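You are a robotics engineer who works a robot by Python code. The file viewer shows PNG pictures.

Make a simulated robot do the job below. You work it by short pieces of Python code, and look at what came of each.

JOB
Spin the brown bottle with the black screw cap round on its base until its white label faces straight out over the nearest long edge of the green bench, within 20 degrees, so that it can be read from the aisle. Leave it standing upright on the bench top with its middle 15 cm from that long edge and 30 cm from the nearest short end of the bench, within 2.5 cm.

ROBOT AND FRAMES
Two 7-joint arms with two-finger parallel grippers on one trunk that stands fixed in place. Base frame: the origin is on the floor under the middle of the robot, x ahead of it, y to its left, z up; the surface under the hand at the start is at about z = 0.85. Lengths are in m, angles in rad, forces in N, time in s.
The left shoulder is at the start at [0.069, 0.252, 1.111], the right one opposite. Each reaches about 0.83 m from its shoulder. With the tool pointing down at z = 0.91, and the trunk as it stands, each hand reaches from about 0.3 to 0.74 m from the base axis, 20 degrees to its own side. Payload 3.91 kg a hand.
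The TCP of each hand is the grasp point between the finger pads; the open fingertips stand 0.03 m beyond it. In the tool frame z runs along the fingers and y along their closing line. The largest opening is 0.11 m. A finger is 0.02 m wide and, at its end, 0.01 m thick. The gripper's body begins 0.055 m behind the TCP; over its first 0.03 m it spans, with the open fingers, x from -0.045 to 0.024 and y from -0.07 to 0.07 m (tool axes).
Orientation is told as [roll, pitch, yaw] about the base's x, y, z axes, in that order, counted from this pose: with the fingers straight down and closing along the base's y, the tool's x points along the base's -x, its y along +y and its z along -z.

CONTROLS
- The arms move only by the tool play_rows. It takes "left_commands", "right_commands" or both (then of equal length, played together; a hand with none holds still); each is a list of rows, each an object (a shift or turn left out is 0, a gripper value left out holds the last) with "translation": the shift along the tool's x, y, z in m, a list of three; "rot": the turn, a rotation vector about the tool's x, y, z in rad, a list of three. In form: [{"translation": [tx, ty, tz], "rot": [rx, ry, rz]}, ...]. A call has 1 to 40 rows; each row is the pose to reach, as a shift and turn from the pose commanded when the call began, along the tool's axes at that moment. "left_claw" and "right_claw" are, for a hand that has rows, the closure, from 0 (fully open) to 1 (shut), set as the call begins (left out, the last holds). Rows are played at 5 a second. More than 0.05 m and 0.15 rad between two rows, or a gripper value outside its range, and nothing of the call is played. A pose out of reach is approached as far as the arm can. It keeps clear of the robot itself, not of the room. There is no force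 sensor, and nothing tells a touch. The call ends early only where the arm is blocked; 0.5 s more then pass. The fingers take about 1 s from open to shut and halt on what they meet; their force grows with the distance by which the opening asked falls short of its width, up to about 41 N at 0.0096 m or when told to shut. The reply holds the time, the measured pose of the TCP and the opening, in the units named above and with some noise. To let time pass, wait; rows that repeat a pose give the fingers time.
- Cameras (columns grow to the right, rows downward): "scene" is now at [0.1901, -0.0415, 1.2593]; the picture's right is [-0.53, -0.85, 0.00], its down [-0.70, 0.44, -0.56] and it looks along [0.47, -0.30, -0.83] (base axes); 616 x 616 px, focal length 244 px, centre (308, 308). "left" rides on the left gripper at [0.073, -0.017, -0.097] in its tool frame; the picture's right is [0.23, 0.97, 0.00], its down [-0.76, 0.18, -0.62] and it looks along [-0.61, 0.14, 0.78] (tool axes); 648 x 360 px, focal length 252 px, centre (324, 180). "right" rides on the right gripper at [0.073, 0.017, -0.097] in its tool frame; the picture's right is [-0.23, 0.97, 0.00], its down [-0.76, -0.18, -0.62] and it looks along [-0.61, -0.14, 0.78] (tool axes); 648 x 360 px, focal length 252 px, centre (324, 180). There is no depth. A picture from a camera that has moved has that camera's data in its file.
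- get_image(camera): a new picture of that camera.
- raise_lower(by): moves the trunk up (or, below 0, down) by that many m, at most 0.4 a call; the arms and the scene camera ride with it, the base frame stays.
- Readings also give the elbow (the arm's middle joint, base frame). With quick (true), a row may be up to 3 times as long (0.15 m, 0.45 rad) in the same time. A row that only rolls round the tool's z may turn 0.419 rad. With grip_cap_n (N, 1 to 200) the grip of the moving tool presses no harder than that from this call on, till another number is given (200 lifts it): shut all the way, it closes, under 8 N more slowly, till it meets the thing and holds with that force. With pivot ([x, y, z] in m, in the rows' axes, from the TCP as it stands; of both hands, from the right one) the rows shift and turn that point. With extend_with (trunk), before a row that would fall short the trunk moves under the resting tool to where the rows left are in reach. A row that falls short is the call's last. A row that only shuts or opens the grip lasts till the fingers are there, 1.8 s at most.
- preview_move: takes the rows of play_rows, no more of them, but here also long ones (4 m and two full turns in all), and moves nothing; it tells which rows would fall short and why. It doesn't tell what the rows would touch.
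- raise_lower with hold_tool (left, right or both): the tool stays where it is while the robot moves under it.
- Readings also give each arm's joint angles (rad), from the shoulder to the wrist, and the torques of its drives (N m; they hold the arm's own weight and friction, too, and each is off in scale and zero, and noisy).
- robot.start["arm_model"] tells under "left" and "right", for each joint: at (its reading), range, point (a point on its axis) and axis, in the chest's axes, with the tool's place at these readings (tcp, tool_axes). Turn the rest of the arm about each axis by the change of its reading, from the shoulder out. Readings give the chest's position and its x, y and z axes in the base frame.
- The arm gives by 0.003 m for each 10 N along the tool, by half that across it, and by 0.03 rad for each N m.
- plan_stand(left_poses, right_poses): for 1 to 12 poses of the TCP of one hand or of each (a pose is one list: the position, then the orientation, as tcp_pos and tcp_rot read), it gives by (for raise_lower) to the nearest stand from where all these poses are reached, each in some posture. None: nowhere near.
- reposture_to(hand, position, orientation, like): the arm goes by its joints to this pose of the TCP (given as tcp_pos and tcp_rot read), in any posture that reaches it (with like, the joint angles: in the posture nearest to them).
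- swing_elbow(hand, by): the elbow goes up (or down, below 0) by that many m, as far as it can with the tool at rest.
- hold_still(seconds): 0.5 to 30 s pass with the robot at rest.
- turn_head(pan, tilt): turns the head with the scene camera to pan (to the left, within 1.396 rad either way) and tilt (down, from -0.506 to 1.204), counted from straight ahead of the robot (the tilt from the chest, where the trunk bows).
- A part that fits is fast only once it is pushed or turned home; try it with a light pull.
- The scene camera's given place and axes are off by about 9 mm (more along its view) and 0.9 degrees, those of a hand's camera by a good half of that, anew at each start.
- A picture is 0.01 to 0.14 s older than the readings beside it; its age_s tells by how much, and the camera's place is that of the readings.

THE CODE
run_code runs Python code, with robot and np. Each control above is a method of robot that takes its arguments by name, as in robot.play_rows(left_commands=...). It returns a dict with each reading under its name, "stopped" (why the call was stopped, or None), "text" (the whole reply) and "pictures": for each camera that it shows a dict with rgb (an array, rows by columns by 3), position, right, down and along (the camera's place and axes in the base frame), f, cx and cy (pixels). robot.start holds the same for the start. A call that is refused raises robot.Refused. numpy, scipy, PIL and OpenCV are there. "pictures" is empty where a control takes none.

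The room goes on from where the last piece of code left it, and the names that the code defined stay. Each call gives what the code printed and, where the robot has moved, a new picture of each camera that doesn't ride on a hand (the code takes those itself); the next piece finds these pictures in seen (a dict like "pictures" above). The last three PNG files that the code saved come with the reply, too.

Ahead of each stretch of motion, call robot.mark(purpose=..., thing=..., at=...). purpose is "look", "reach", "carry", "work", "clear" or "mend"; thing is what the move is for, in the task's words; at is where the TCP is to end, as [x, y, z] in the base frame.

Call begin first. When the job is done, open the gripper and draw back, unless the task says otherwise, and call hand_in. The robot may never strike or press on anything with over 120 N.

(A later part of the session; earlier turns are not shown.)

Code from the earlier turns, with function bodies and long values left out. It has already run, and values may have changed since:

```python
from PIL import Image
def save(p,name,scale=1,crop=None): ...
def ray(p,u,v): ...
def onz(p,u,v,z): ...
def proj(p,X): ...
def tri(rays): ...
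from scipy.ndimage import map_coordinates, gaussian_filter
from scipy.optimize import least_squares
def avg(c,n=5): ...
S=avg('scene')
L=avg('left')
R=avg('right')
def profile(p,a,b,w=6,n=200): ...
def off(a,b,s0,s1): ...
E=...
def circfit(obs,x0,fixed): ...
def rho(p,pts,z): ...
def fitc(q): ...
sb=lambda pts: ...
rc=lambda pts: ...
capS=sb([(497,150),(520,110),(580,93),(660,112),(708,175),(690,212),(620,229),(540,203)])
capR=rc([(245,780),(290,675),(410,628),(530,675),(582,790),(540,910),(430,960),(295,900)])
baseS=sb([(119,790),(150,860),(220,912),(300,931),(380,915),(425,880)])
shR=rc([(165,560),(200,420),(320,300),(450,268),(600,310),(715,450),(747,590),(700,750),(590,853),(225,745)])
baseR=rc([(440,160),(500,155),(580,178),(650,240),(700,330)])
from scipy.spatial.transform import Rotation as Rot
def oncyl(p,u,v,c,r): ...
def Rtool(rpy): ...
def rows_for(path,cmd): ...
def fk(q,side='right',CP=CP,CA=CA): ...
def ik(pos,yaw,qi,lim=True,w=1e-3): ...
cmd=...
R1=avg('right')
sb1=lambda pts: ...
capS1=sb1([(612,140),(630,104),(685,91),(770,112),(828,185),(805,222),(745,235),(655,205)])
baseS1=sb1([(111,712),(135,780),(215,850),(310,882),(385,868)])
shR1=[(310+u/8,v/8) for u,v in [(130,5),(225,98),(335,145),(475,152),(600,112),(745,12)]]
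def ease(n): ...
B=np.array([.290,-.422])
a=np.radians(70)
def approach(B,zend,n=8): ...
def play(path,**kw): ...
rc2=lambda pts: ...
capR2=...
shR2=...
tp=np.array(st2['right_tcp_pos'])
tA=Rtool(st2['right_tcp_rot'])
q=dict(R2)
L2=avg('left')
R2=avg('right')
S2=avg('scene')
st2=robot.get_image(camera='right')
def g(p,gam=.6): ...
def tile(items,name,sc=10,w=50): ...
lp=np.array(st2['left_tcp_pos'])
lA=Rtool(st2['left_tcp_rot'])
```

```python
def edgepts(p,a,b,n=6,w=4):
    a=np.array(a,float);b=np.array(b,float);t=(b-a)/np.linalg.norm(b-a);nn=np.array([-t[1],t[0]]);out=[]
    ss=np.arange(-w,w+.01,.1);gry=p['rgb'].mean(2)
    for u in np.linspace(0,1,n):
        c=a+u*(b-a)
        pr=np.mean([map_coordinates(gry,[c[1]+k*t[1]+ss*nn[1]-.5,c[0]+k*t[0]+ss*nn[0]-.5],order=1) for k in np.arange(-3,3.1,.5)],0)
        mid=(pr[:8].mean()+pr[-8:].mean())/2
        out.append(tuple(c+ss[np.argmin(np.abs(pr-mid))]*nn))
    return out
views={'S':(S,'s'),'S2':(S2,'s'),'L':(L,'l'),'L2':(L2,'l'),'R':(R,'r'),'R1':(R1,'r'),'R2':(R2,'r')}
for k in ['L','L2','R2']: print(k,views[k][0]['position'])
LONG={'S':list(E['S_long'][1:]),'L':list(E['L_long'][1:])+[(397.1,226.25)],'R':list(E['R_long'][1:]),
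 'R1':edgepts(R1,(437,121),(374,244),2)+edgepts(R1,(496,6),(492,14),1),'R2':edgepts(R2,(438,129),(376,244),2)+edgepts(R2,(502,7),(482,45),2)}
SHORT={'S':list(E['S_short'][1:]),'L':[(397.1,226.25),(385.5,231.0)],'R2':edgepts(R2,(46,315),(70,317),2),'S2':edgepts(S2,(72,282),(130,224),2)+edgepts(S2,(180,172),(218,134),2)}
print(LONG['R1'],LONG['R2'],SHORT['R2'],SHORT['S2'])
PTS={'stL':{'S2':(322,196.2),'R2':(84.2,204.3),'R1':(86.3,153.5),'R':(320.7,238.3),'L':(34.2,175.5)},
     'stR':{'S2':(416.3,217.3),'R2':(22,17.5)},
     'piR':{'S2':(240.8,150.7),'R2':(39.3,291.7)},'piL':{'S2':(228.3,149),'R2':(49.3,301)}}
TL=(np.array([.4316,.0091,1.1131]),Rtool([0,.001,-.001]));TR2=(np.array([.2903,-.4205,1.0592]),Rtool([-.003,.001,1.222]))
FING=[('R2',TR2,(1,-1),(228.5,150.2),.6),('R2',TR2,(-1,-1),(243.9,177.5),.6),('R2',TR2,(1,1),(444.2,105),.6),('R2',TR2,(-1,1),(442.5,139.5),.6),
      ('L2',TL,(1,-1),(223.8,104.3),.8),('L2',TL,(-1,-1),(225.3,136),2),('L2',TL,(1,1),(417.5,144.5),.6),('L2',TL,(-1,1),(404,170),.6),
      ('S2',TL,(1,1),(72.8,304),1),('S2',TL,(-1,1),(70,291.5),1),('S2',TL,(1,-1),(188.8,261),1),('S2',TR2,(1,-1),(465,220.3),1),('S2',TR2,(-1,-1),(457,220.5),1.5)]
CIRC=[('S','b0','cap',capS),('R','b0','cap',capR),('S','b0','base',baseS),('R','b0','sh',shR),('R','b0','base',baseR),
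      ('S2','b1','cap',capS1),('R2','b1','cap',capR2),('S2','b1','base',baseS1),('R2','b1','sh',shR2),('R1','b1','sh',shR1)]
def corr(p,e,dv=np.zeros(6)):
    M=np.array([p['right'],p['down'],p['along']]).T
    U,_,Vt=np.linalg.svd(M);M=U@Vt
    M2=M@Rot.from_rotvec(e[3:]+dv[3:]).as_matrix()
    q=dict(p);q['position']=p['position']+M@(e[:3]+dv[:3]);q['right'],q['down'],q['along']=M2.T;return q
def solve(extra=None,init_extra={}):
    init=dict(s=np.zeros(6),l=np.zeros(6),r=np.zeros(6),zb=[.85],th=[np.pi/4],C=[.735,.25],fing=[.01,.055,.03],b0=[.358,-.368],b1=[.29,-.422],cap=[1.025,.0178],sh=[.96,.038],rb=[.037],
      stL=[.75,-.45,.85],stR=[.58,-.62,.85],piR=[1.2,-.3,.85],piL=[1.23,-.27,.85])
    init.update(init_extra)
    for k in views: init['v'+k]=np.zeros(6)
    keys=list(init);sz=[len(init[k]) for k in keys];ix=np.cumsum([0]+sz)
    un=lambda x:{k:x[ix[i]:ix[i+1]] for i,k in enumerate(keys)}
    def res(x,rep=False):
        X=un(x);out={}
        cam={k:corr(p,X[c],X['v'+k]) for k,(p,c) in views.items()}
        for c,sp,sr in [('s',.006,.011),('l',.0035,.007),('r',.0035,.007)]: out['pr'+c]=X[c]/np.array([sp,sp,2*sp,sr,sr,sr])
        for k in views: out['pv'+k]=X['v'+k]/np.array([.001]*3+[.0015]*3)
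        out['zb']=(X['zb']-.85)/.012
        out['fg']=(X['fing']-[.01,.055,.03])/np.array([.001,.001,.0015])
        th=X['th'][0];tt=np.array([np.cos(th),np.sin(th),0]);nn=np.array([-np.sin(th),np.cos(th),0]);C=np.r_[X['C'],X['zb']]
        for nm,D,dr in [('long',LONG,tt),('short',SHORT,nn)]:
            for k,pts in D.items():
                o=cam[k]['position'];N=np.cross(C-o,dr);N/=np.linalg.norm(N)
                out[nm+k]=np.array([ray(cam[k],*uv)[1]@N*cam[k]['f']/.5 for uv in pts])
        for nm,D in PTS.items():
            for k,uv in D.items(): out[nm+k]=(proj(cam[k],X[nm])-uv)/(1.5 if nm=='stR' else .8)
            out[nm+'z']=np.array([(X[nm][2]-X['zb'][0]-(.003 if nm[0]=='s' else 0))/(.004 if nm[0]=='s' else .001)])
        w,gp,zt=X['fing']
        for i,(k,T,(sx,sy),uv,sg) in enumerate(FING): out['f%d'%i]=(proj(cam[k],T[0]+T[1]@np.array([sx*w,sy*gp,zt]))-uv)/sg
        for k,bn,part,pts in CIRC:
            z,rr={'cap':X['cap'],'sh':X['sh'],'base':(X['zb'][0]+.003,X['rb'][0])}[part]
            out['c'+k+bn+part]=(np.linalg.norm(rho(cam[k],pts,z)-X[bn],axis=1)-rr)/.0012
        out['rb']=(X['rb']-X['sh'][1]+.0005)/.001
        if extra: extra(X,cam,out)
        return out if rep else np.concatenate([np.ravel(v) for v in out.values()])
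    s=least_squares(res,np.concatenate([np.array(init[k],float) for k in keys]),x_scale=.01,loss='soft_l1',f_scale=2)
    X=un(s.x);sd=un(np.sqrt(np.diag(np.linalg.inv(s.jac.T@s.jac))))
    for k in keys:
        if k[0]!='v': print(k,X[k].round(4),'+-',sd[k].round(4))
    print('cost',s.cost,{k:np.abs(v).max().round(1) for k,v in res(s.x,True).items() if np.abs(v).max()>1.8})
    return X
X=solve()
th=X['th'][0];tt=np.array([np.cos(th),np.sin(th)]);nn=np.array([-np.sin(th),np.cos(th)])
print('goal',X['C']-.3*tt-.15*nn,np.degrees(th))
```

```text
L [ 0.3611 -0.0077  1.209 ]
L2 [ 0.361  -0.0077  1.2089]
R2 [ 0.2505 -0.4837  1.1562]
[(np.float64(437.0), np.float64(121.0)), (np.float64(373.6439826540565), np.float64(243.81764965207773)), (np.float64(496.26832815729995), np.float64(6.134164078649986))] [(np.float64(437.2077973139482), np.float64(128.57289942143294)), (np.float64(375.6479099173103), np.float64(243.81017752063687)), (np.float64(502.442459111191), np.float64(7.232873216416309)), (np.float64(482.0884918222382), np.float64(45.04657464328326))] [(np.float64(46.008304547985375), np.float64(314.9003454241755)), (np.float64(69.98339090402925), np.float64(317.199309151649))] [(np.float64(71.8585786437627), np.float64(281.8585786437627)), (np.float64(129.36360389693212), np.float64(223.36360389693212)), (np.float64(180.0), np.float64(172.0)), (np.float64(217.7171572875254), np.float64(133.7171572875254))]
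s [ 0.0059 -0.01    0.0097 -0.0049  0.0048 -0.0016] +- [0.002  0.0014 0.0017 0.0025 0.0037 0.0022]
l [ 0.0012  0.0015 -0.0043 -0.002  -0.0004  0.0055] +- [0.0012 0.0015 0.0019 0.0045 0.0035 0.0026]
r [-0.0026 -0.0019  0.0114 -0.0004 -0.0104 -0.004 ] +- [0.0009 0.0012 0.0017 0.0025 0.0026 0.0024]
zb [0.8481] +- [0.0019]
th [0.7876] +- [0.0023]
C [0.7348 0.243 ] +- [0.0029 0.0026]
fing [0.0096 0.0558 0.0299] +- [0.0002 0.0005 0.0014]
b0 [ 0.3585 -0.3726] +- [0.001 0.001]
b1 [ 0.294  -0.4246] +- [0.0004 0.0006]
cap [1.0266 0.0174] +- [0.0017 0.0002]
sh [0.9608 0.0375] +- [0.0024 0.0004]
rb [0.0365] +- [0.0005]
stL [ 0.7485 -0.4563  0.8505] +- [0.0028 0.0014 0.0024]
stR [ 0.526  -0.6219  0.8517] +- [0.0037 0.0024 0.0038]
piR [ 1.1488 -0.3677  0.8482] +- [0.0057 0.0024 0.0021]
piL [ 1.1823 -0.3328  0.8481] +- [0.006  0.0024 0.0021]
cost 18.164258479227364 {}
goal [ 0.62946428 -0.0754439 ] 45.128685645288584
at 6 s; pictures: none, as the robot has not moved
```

```python
cR2=corr(R2,X['r'],X['vR2']);cS2=corr(S2,X['s'],X['vS2'])
for uv in [(293.9,42.1),(300.4,29.5),(364,50.4)]: print('R2',oncyl(cR2,*uv,X['b1'],.0375))
for uv in sb1([(438,815),(518,722),(610,630)]): print('S2',oncyl(cS2,*uv,X['b1'],.0375))
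B=X['b1'].copy();zg=.976
p0=cmd['pos'].copy();path=[]
for s in ease(7):
    xy=p0[:2]+(B-p0[:2])*min(1,2.2*s)
    path.append(((xy[0],xy[1],p0[2]+(zg-p0[2])*s),a))
robot.mark(purpose='reach',thing='brown bottle with the black screw cap',at=[B[0],B[1],zg])
st3=play(path)
R3=avg('right');S3=avg('scene')
save(g(R3,.8),'r3.png',2)
save(g(S3,.7),'s3.png',6,(390,190,560,335))
```

```text
R2 (np.float64(278.51587411289324), np.float64(0.9197155661736117), np.True_)
R2 (np.float64(279.3701354583889), np.float64(0.8532707285415372), np.True_)
R2 (np.float64(180.03578520031394), np.float64(0.9151438130969144), np.False_)
S2 (np.float64(172.71885151865072), np.float64(0.8749728934369492), np.True_)
S2 (np.float64(169.27570687910523), np.float64(0.9118701726048226), np.True_)
S2 (np.float64(174.1243941651669), np.float64(0.941136235944295), np.True_)
stopped None
time_s: 7.7
left_tcp_pos: [0.4316, 0.009, 1.1132]
left_tcp_rot: [0.0, 0.001, -0.001]
left_finger_gap: 0.1102
left_joint angles: [2.197, 0.202, -1.206, 1.674, 1.765, -1.943, 1.534]
left_joint torques: [16.05, -0.27, 7.93, 0.94, 0.01, 0.0, -0.01]
left_elbow: [0.39, 0.2895, 1.1857]
right_tcp_pos: [0.2934, -0.4241, 0.9754]
right_tcp_rot: [-0.001, 0.001, 1.222]
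right_finger_gap: 0.1099
right_joint angles: [1.784, 1.777, -1.183, 2.403, 1.698, -1.613, -0.581]
right_joint torques: [2.61, 3.23, 7.24, -1.2, -0.21, 0.02, 0.09]
right_elbow: [0.0318, -0.5817, 1.1478]
right joints allow a turn about the tool's z of: [3.491, -2.269]
trunk travel left (down, up): [-0.392, 0.122]
chest position: [0.048, -0.0005, 1.1366]
chest axes: [[0.8861, 0.0, -0.4635], [0.0, 1.0, 0.0], [0.4635, 0.0, 0.8861]]
head pan, tilt: [-0.562, 0.979]
at 8 s; pictures: scene, r3.png, s3.png
```

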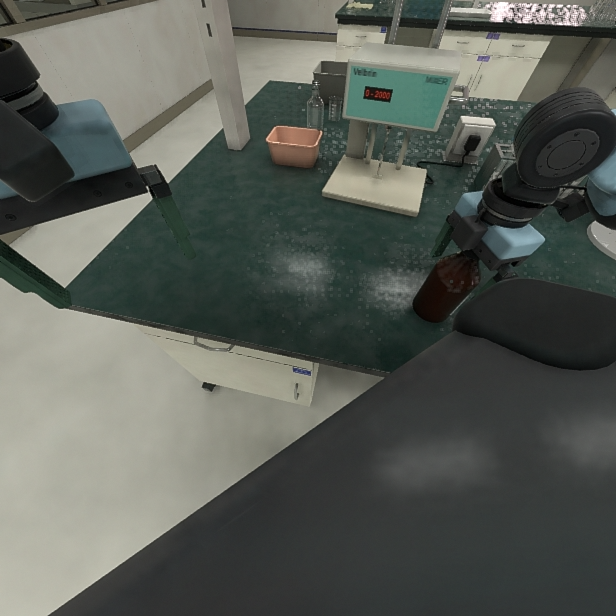

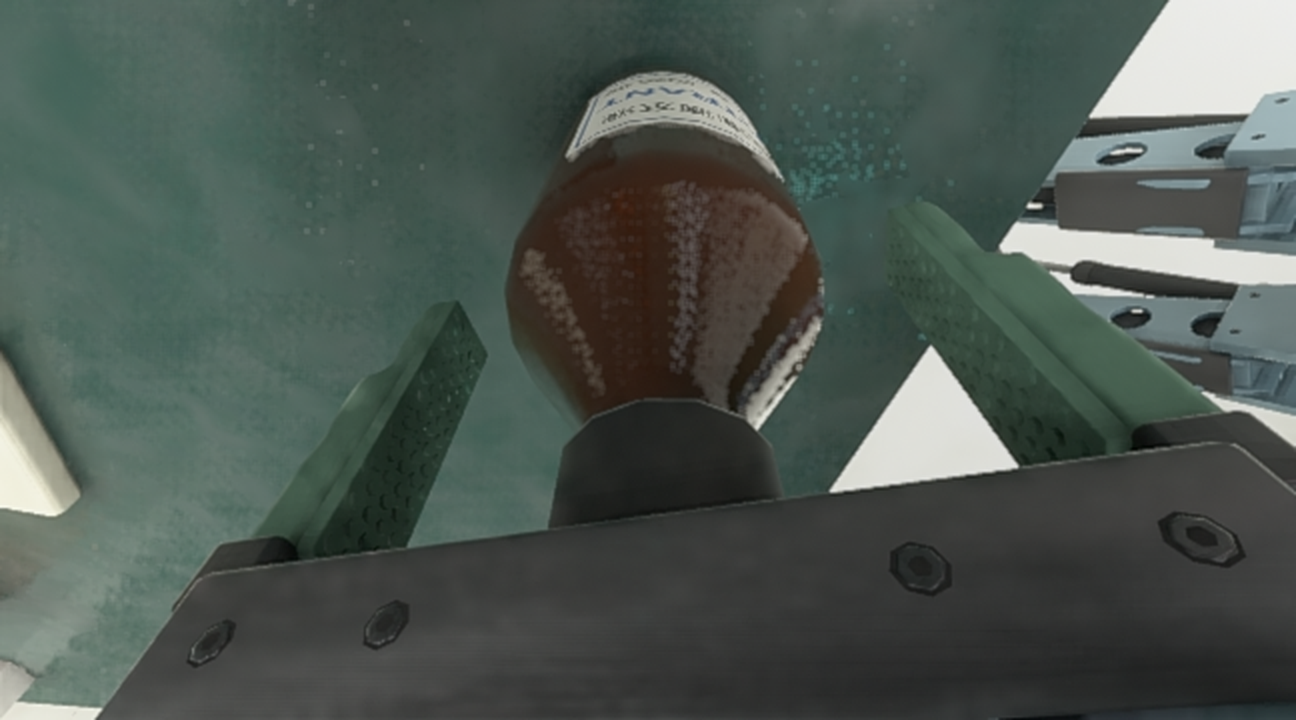

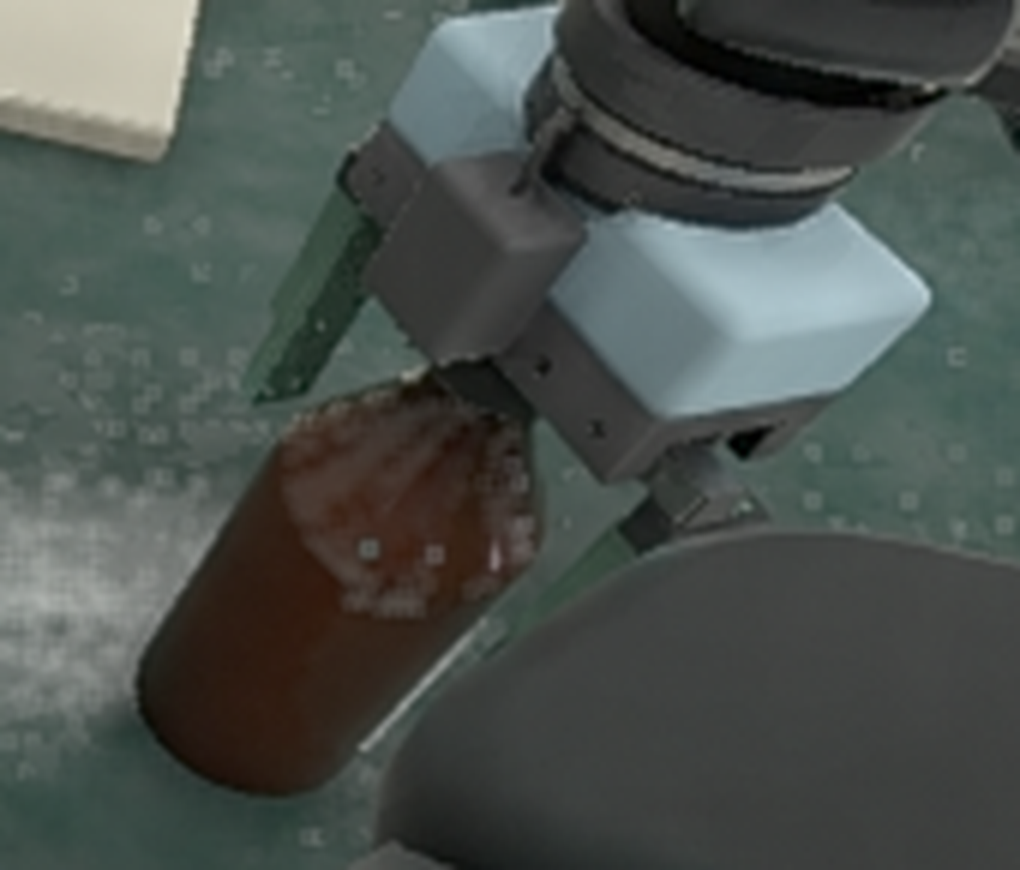

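```python
cR3=corr(R3,X['r'])
from PIL import ImageDraw
im=Image.fromarray(g(R3,.7)['rgb'].astype(np.uint8)).crop((220,20,460,270)).resize((960,1000),Image.BICUBIC);d=ImageDraw.Draw(im)
for z,rr in [(.851,.037),(.9608,.0375),(1.005,.0174)]:
    for t in np.radians(np.arange(0,360,6)):
        u,v=proj(cR3,[B[0]+rr*np.cos(t),B[1]+rr*np.sin(t),z]);u=(u-220)*4;v=(v-20)*4;d.ellipse([u-1.5,v-1.5,u+1.5,v+1.5],fill=(255,255,0))
im.save('a.png')
def unwrap(p,c,r,az,zs):
    A,Z=np.meshgrid(np.radians(az),zs);Pp=np.stack([c[0]+r*np.cos(A),c[1]+r*np.sin(A),Z],-1)-p['position']
    al=Pp@p['along'];u=p['cx']+p['f']*(Pp@p['right'])/al;v=p['cy']+p['f']*(Pp@p['down'])/al
    return np.stack([map_coordinates(p['rgb'][...,k],[v-.5,u-.5],order=3) for k in range(3)],-1).clip(0,255).astype(np.uint8)
Image.fromarray(unwrap(cR3,B,.0375,np.arange(160,300,.2),np.arange(.97,.84,-.0002))).save('b.png')
for uv in [(566,157),(589,101),(783,180)]: print(oncyl(cR3,uv[0]/2,uv[1]/2,B,.0375))
```

```text
(np.float64(286.38062492303783), np.float64(0.9142510541125545), np.True_)
(np.float64(296.48752478909057), np.float64(0.816501331640642), np.False_)
(np.float64(183.29275430315042), np.float64(0.9278129574659875), np.False_)
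at 8 s; pictures: a.png, b.png
```

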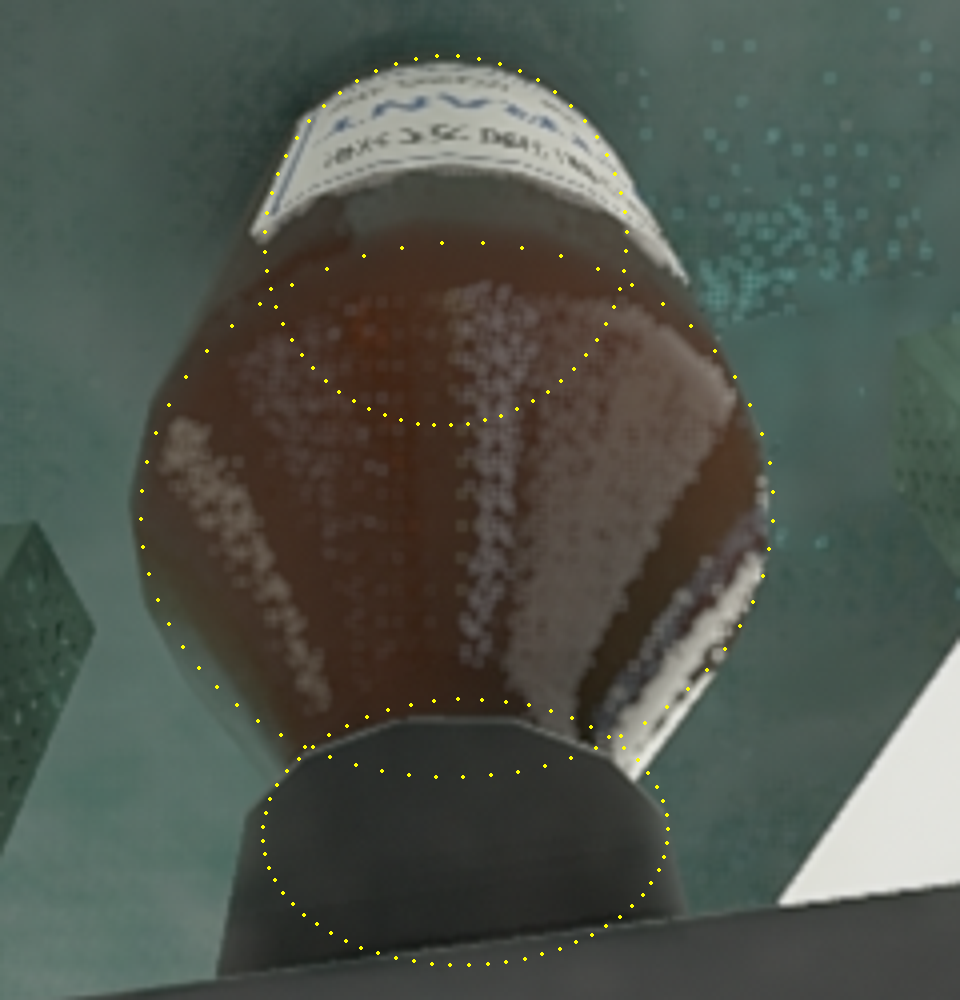

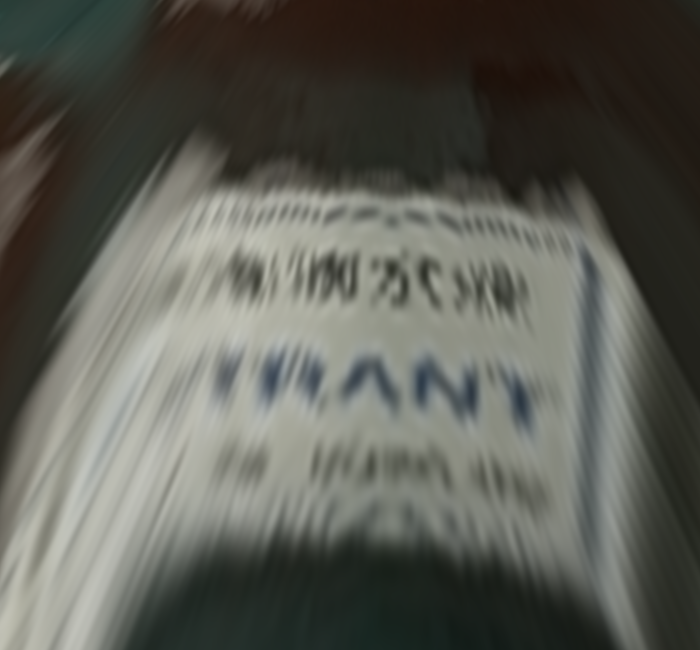

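```python
robot.mark(purpose='reach',thing='brown bottle with the black screw cap',at=[B[0],B[1],zg])
st4=play([((B[0],B[1],zg),a)],right_claw=1.0,grip_cap_n=32)
gap=st4['right_finger_gap']
R4=avg('right',3)
if 0.066<gap<0.08:
    b=a-np.radians(90)
    robot.mark(purpose='work',thing='brown bottle with the black screw cap',at=[B[0],B[1],zg])
    st5=play([((B[0],B[1],zg),a+(b-a)*s) for s in ease(10)])
    R5=avg('right');S5=avg('scene')
    save(g(R5,.8),'r5.png',2)
    save(g(S5,.7),'s5.png',6,(390,190,560,335))
save(g(R4,.8),'r4.png',2)
```

```text
stopped None
time_s: 9.1
left_tcp_pos: [0.4316, 0.0091, 1.1133]
left_tcp_rot: [0.0, 0.001, -0.001]
left_finger_gap: 0.1102
left_joint angles: [2.197, 0.202, -1.206, 1.674, 1.765, -1.943, 1.534]
left_joint torques: [16.05, -0.25, 8.51, 0.9, -0.06, 0.1, -0.01]
left_elbow: [0.39, 0.2895, 1.1857]
right_tcp_pos: [0.2935, -0.4242, 0.9753]
right_tcp_rot: [-0.001, 0.001, 1.222]
right_finger_gap: 0.0739
right_joint angles: [1.782, 1.775, -1.183, 2.402, 1.698, -1.613, -0.581]
right_joint torques: [2.8, 3.05, 7.5, -1.11, -0.23, -0.04, 0.11]
right_elbow: [0.0318, -0.5817, 1.1478]
right joints allow a turn about the tool's z of: [3.491, -2.269]
trunk travel left (down, up): [-0.392, 0.122]
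chest position: [0.048, -0.0005, 1.1366]
chest axes: [[0.8861, 0.0, -0.4635], [0.0, 1.0, 0.0], [0.4635, 0.0, 0.8861]]
head pan, tilt: [-0.562, 0.979]
stopped None
time_s: 11.5
left_tcp_pos: [0.4316, 0.009, 1.1133]
left_tcp_rot: [0.0, 0.001, -0.001]
left_finger_gap: 0.1102
left_joint angles: [2.192, 0.204, -1.21, 1.676, 1.763, -1.939, 1.534]
left_joint torques: [16.03, 0.01, 8.49, 0.55, 0.0, 0.02, -0.03]
left_elbow: [0.3929, 0.2916, 1.1865]
right_tcp_pos: [0.2937, -0.4244, 0.9753]
right_tcp_rot: [-0.002, -0.003, -0.349]
right_finger_gap: 0.0739
right_joint angles: [1.81, 1.773, -1.218, 2.403, 1.688, -1.614, 0.99]
right_joint torques: [2.52, 2.99, 7.54, -1.52, 0.12, -0.11, 0.17]
right_elbow: [0.0324, -0.5852, 1.1501]
right joints allow a turn about the tool's z of: [1.92, -3.84]
trunk travel left (down, up): [-0.392, 0.122]
chest position: [0.0473, 0.0012, 1.1384]
chest axes: [[0.8875, 0.0, -0.4608], [0.0, 1.0, 0.0], [0.4608, 0.0, 0.8875]]
head pan, tilt: [-0.562, 0.979]
at 12 s; pictures: scene, r5.png, s5.png, r4.png
```

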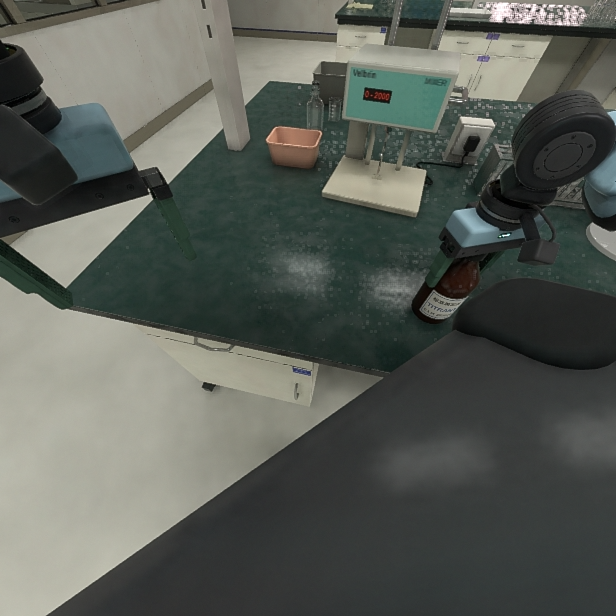

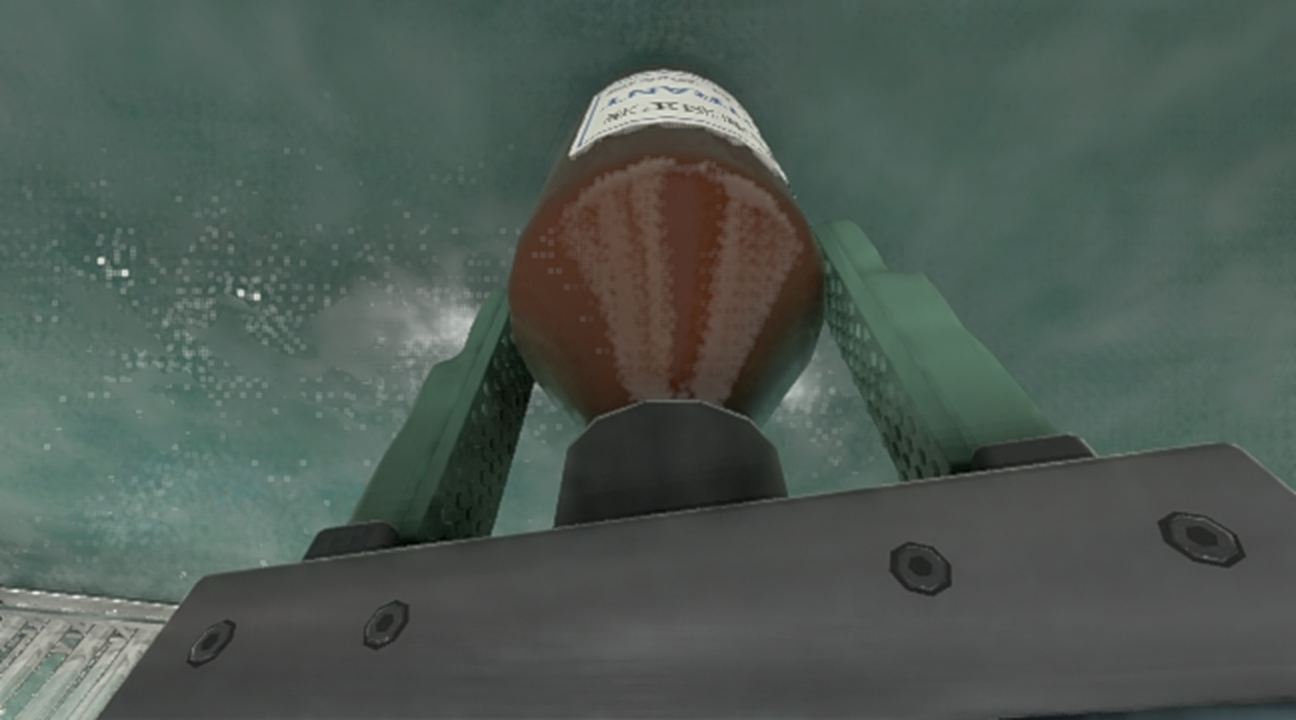

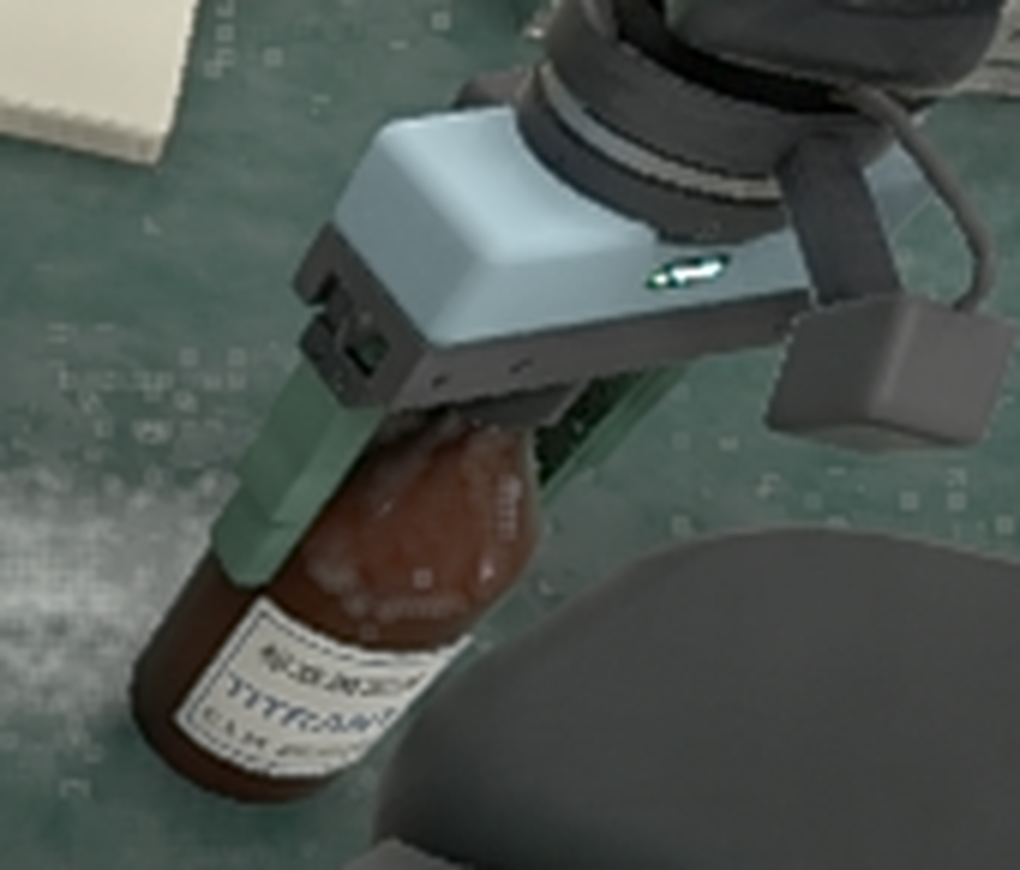

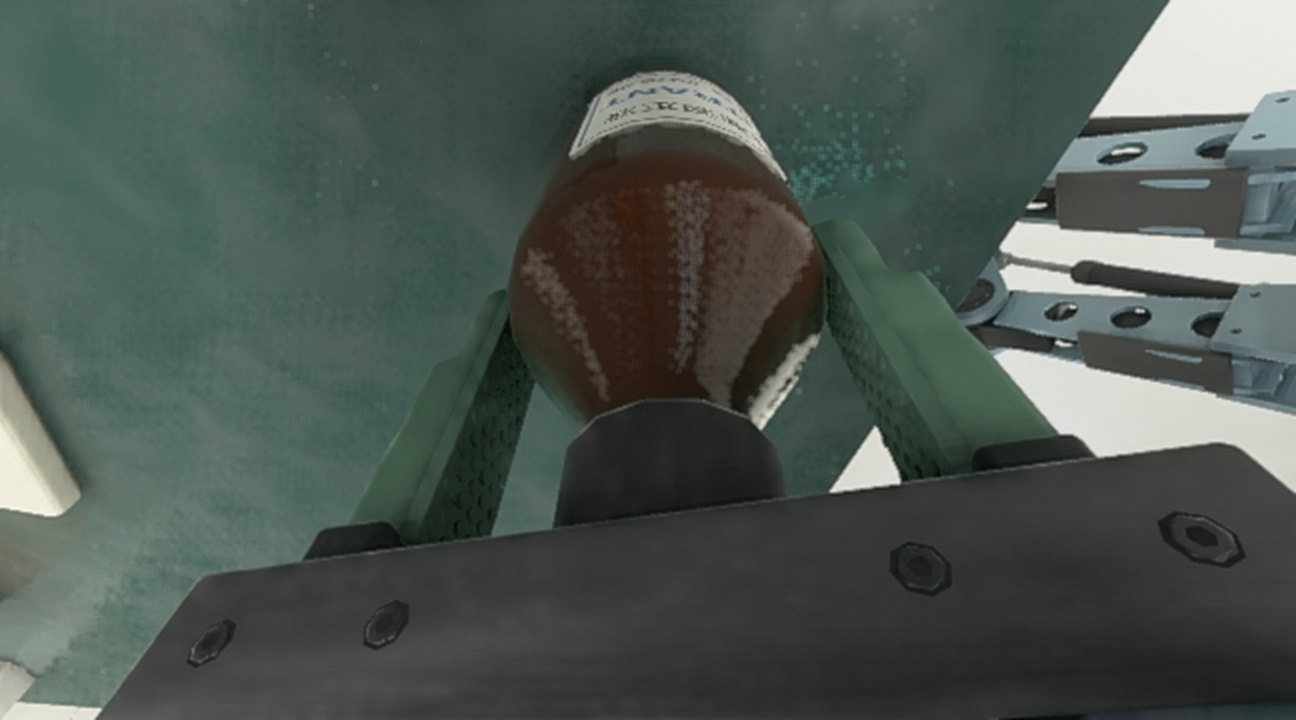

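```python
cS5=corr(S5,X['s']);cR5=corr(R5,X['r'])
u1=unwrap(cS5,B,.0378,np.arange(55,215,.2),np.arange(.95,.85,-.0002));u2=unwrap(cR5,B+np.array([0,0]),.0382,np.arange(55,215,.2),np.arange(.95,.85,-.0002))
im=Image.fromarray(np.vstack([u1,u2]));d=ImageDraw.Draw(im);d.line([(400,0),(400,1000)],fill=(255,0,0));im.save('b.png')
for uv in [(262,598),(175,716)]: print(oncyl(cS5,390+uv[0]/6,190+uv[1]/6,B,.0378))
for uv in [(569,157),(592,101)]: print(oncyl(cR5,uv[0]/2,uv[1]/2,B,.0382))
G=X['C']-.3*tt-.15*nn
def carry(G,zend,n=20,lift=.022):
    out=[]
    us=np.arange(1,n+1)/n
    for u in us:
        w=np.clip((u-.06)/.88,0,1);s=w*w*(3-2*w)
        xy=B+(G-B)*s-nn*.025*np.sin(np.pi*s)
        up=np.clip(u/.2,0,1);up=up*up*(3-2*up)
        dn=np.clip((u-.72)/.28,0,1);dn=dn*dn*(3-2*dn)
        out.append(((xy[0],xy[1],zg+lift*up+(zend-zg-lift)*dn),b))
    return out
path=carry(G,zg+.008)
print(np.array([p for p,_ in path]).round(3))
print(robot.preview_move(right_commands=rows_for(path+[((*G,zg),b),((*G,1.08),b)],cmd))['text'])
```

```text
(np.float64(83.89553548353152), np.float64(0.9342905651345434), np.True_)
(np.float64(82.1851888645458), np.float64(0.8690577608707943), np.True_)
(np.float64(182.4295277114654), np.float64(0.9392018488245355), np.True_)
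(np.float64(183.29507732058468), np.float64(0.8788125451133434), np.True_)
[[ 0.294 -0.425  0.979]
 [ 0.296 -0.423  0.987]
 [ 0.305 -0.416  0.995]
 [ 0.32  -0.405  0.998]
 [ 0.341 -0.389  0.998]
 [ 0.365 -0.37   0.998]
 [ 0.392 -0.348  0.998]
 [ 0.421 -0.324  0.998]
 [ 0.45  -0.297  0.998]
 [ 0.479 -0.268  0.998]
 [ 0.507 -0.237  0.998]
 [ 0.533 -0.207  0.998]
 [ 0.557 -0.177  0.998]
 [ 0.578 -0.149  0.998]
 [ 0.596 -0.124  0.998]
 [ 0.61  -0.103  0.995]
 [ 0.621 -0.087  0.992]
 [ 0.628 -0.078  0.988]
 [ 0.629 -0.075  0.985]
 [ 0.629 -0.075  0.984]]
every row is in reach
at 12 s; pictures: scene, b.png
```

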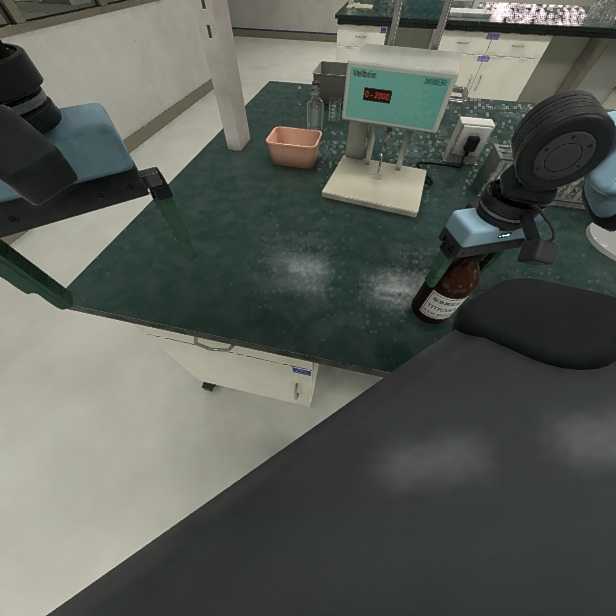

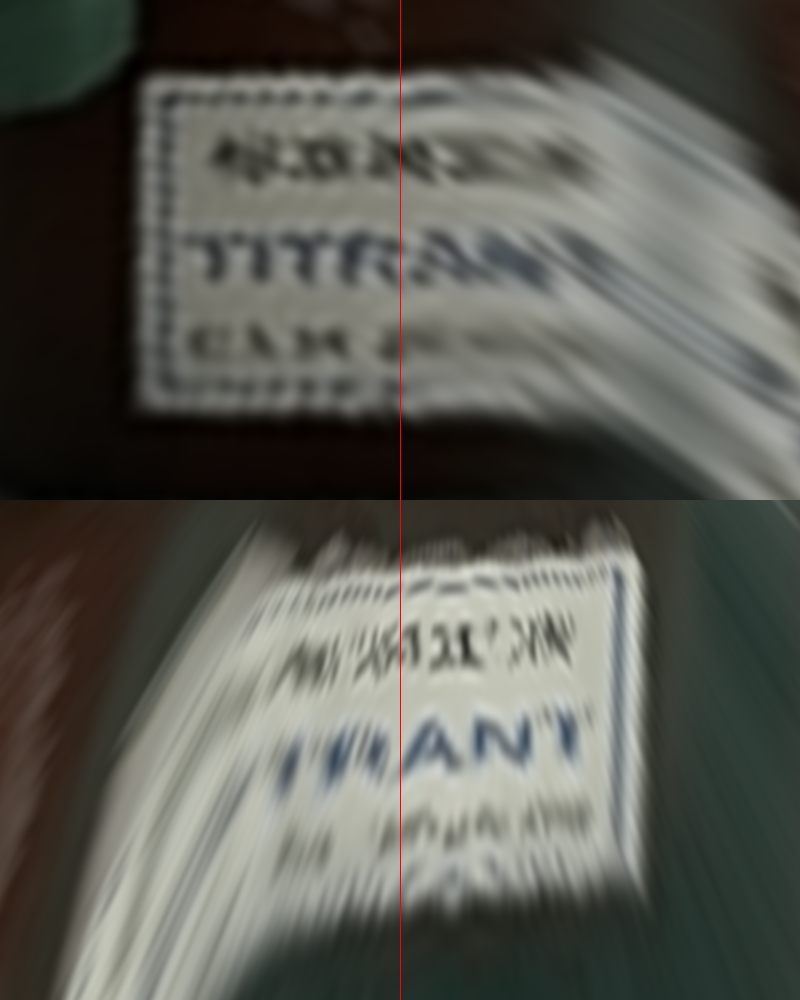

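```python
def carry(G,n=22,lift=.022):
    out=[]
    sm=lambda w:(lambda w:w*w*(3-2*w))(np.clip(w,0,1))
    for u in np.arange(1,n+1)/n:
        s=sm((u-.06)/.82)
        xy=B+(G-B)*s-nn*.025*np.sin(np.pi*s)
        out.append(((xy[0],xy[1],zg+lift*sm(u/.18)-lift*sm((u-.70)/.30)),b))
    return out
path=carry(G)
pv=robot.preview_move(right_commands=rows_for(path,cmd))['text'];print(pv)
if 'every row' in pv:
    robot.mark(purpose='carry',thing='brown bottle with the black screw cap',at=[G[0],G[1],zg])
    st6=play(path)
    R6=avg('right');S6=avg('scene');L6=avg('left')
    save(g(R6,.8),'r6.png',2);save(g(L6,.7),'l6.png',2);save(g(S6,.7),'s6.png',4,(40,110,340,350))
```

```text
every row is in reach
stopped None
time_s: 16.3
left_tcp_pos: [0.4314, 0.0077, 1.1125]
left_tcp_rot: [0.0, 0.001, -0.001]
left_finger_gap: 0.1102
left_joint angles: [2.199, 0.202, -1.204, 1.674, 1.766, -1.944, 1.536]
left_joint torques: [15.76, -0.04, 7.86, 0.24, 0.01, 0.01, -0.05]
left_elbow: [0.3903, 0.2916, 1.1844]
right_tcp_pos: [0.6307, -0.075, 0.9759]
right_tcp_rot: [-0.001, -0.002, -0.352]
right_finger_gap: 0.0739
right_joint angles: [2.023, 0.159, -1.358, 0.988, 1.426, -1.726, 1.164]
right_joint torques: [23.93, -1.36, 9.18, 0.81, -0.12, 0.05, 0.0]
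right_elbow: [0.3973, -0.2773, 1.1221]
right joints allow a turn about the tool's z of: [1.745, -4.014]
trunk travel left (down, up): [-0.392, 0.122]
chest position: [0.0503, -0.0001, 1.1339]
chest axes: [[0.8854, 0.0001, -0.4649], [0.0, 1.0, 0.0001], [0.4649, -0.0001, 0.8854]]
head pan, tilt: [-0.562, 0.979]
at 16 s; pictures: scene, r6.png, l6.png, s6.png
```

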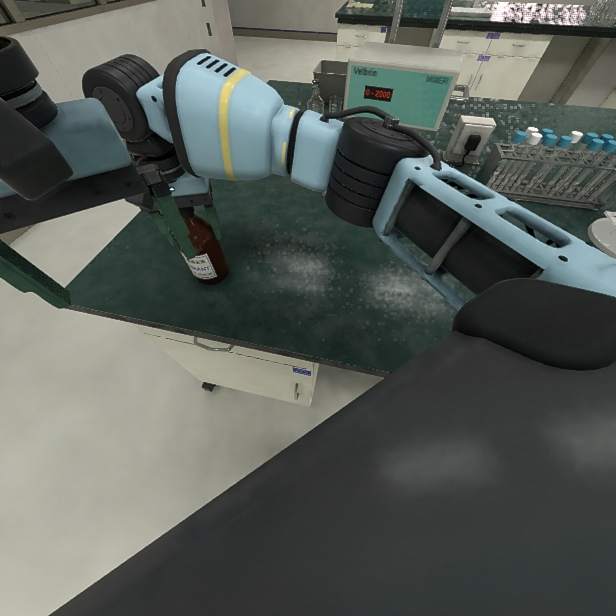

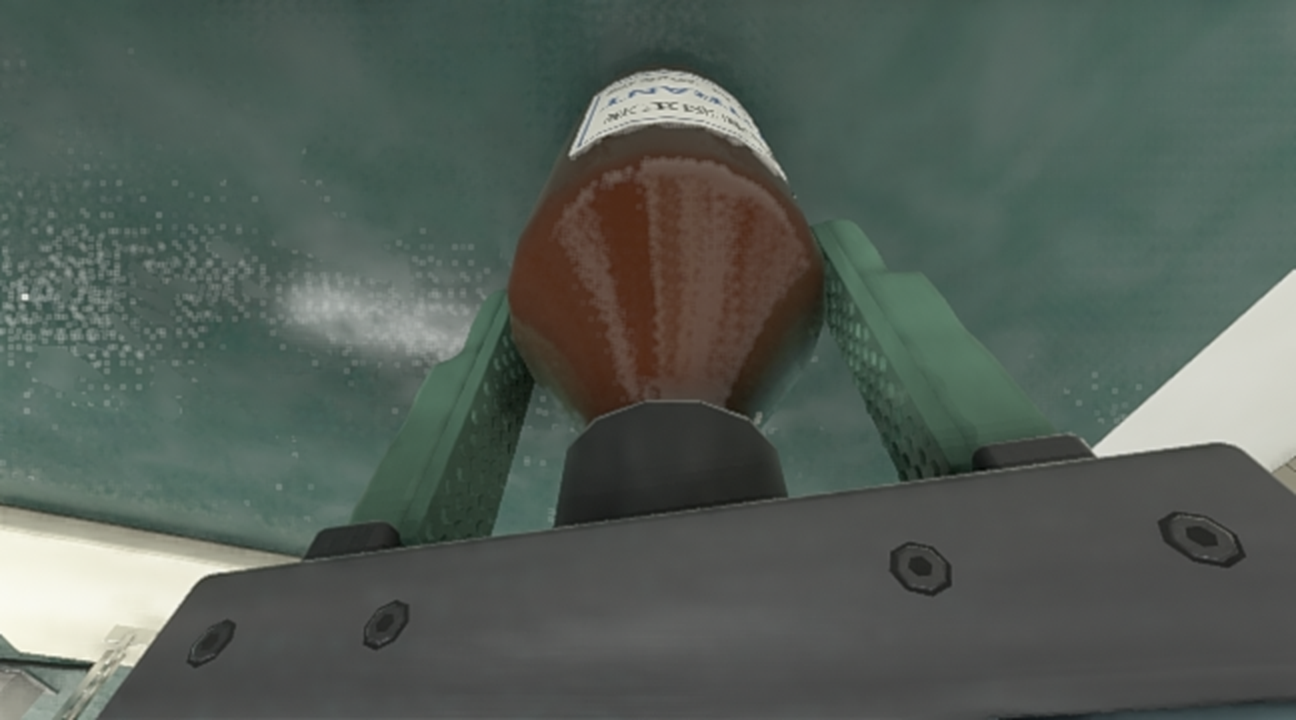

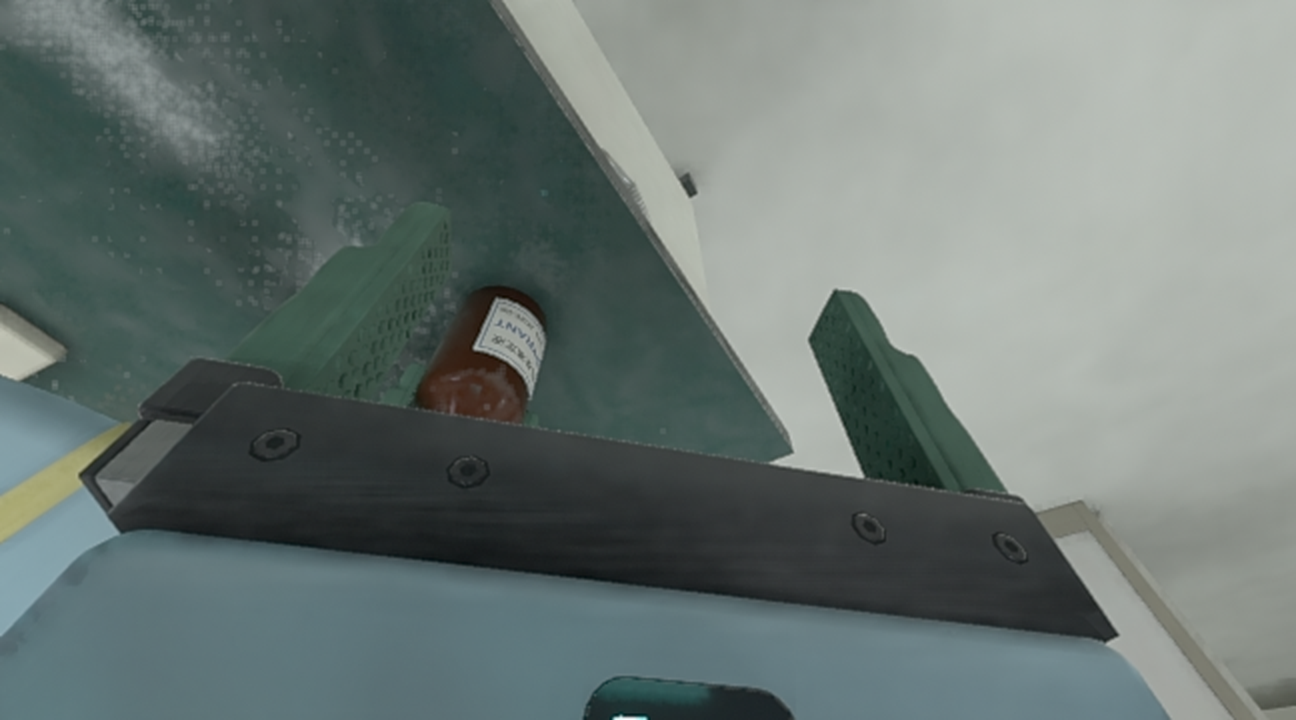

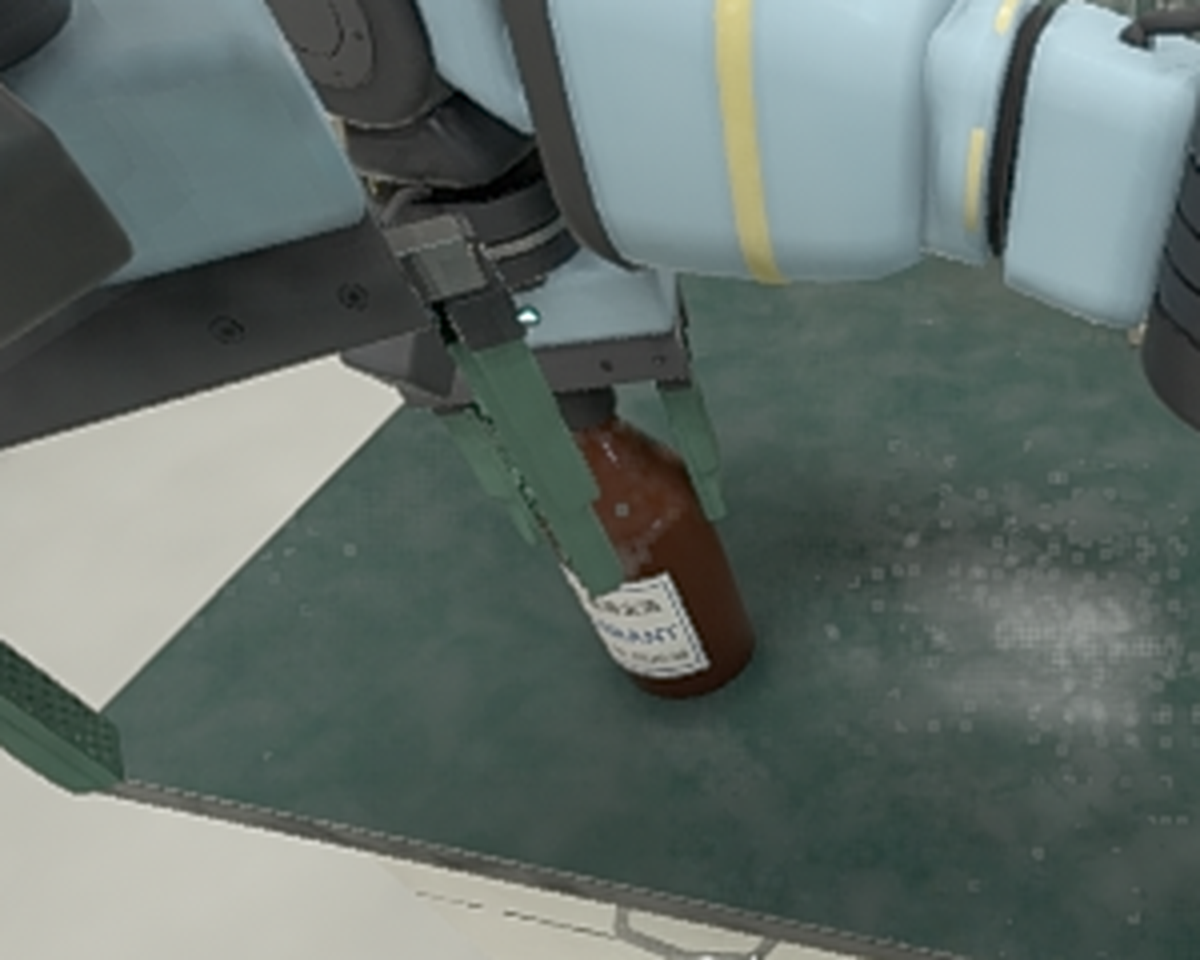

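```python
cR6=corr(R6,X['r']);cL6=corr(L6,X['l']);cS6=corr(S6,X['s']);zb=X['zb'][0]
T=np.array(st6['right_tcp_pos'])[:2]
for uv in edgepts(R6,(556,216),(642,140),3): print('R short end from TCP',((onz(cR6,*uv,zb)[:2]-T)@tt).round(4))
bS=fitc(rho(cS6,[(40+u/4,110+v/4) for u,v in [(632,680),(655,694),(685,698),(720,689),(745,668),(755,642)]],zb+.003));print('S base',bS)
bL=fitc(rho(cL6,[(u/2,v/2) for u,v in [(470,297),(482,288),(498,286),(520,291),(538,304),(547,322)]],zb+.003));print('L base',bL)
cn=onz(cL6,397.1,226.25,zb)[:2];print('L: short',(cn-bL[0][:2])@tt,'long',(cn-bL[0][:2])@nn)
for uv in edgepts(S6,(76,278),(130,223),2): print('S short',(onz(cS6,*uv,zb)[:2]-bS[0][:2])@tt)
for uv in [(40+300/4,110+819/4),(40+800/4,110+927/4)]: print('S long',(onz(cS6,*uv,zb)[:2]-bS[0][:2])@nn)
u1=unwrap(cS6,T,.0378,np.arange(55,215,.2),np.arange(.95,.85,-.0002));u2=unwrap(cL6,T,.0378,np.arange(55,215,.2),np.arange(.95,.85,-.0002))
im=Image.fromarray(np.vstack([u1,u2]));d=ImageDraw.Draw(im);d.line([(400,0),(400,1000)],fill=(255,0,0));im.save('b.png')
up=[((G[0],G[1],zg+.115*s),b) for s in ease(7)]
print(robot.preview_move(right_commands=rows_for(up,cmd))['text'])
```

```text
R short end from TCP 0.3018
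R short end from TCP 0.3018
R short end from TCP 0.3016
S base (array([ 0.6284, -0.0729,  0.036 ]), np.float64(0.0006))
L base (array([ 0.6284, -0.0717,  0.0361]), np.float64(0.0005))
L: short 0.29925215993480825 long 0.146753428693621
S short 0.2997631416121218
S short 0.29938462967786666
S long 0.14907958229944152
S long 0.14979408800290453
every row is in reach
at 16 s; pictures: scene, b.png
```

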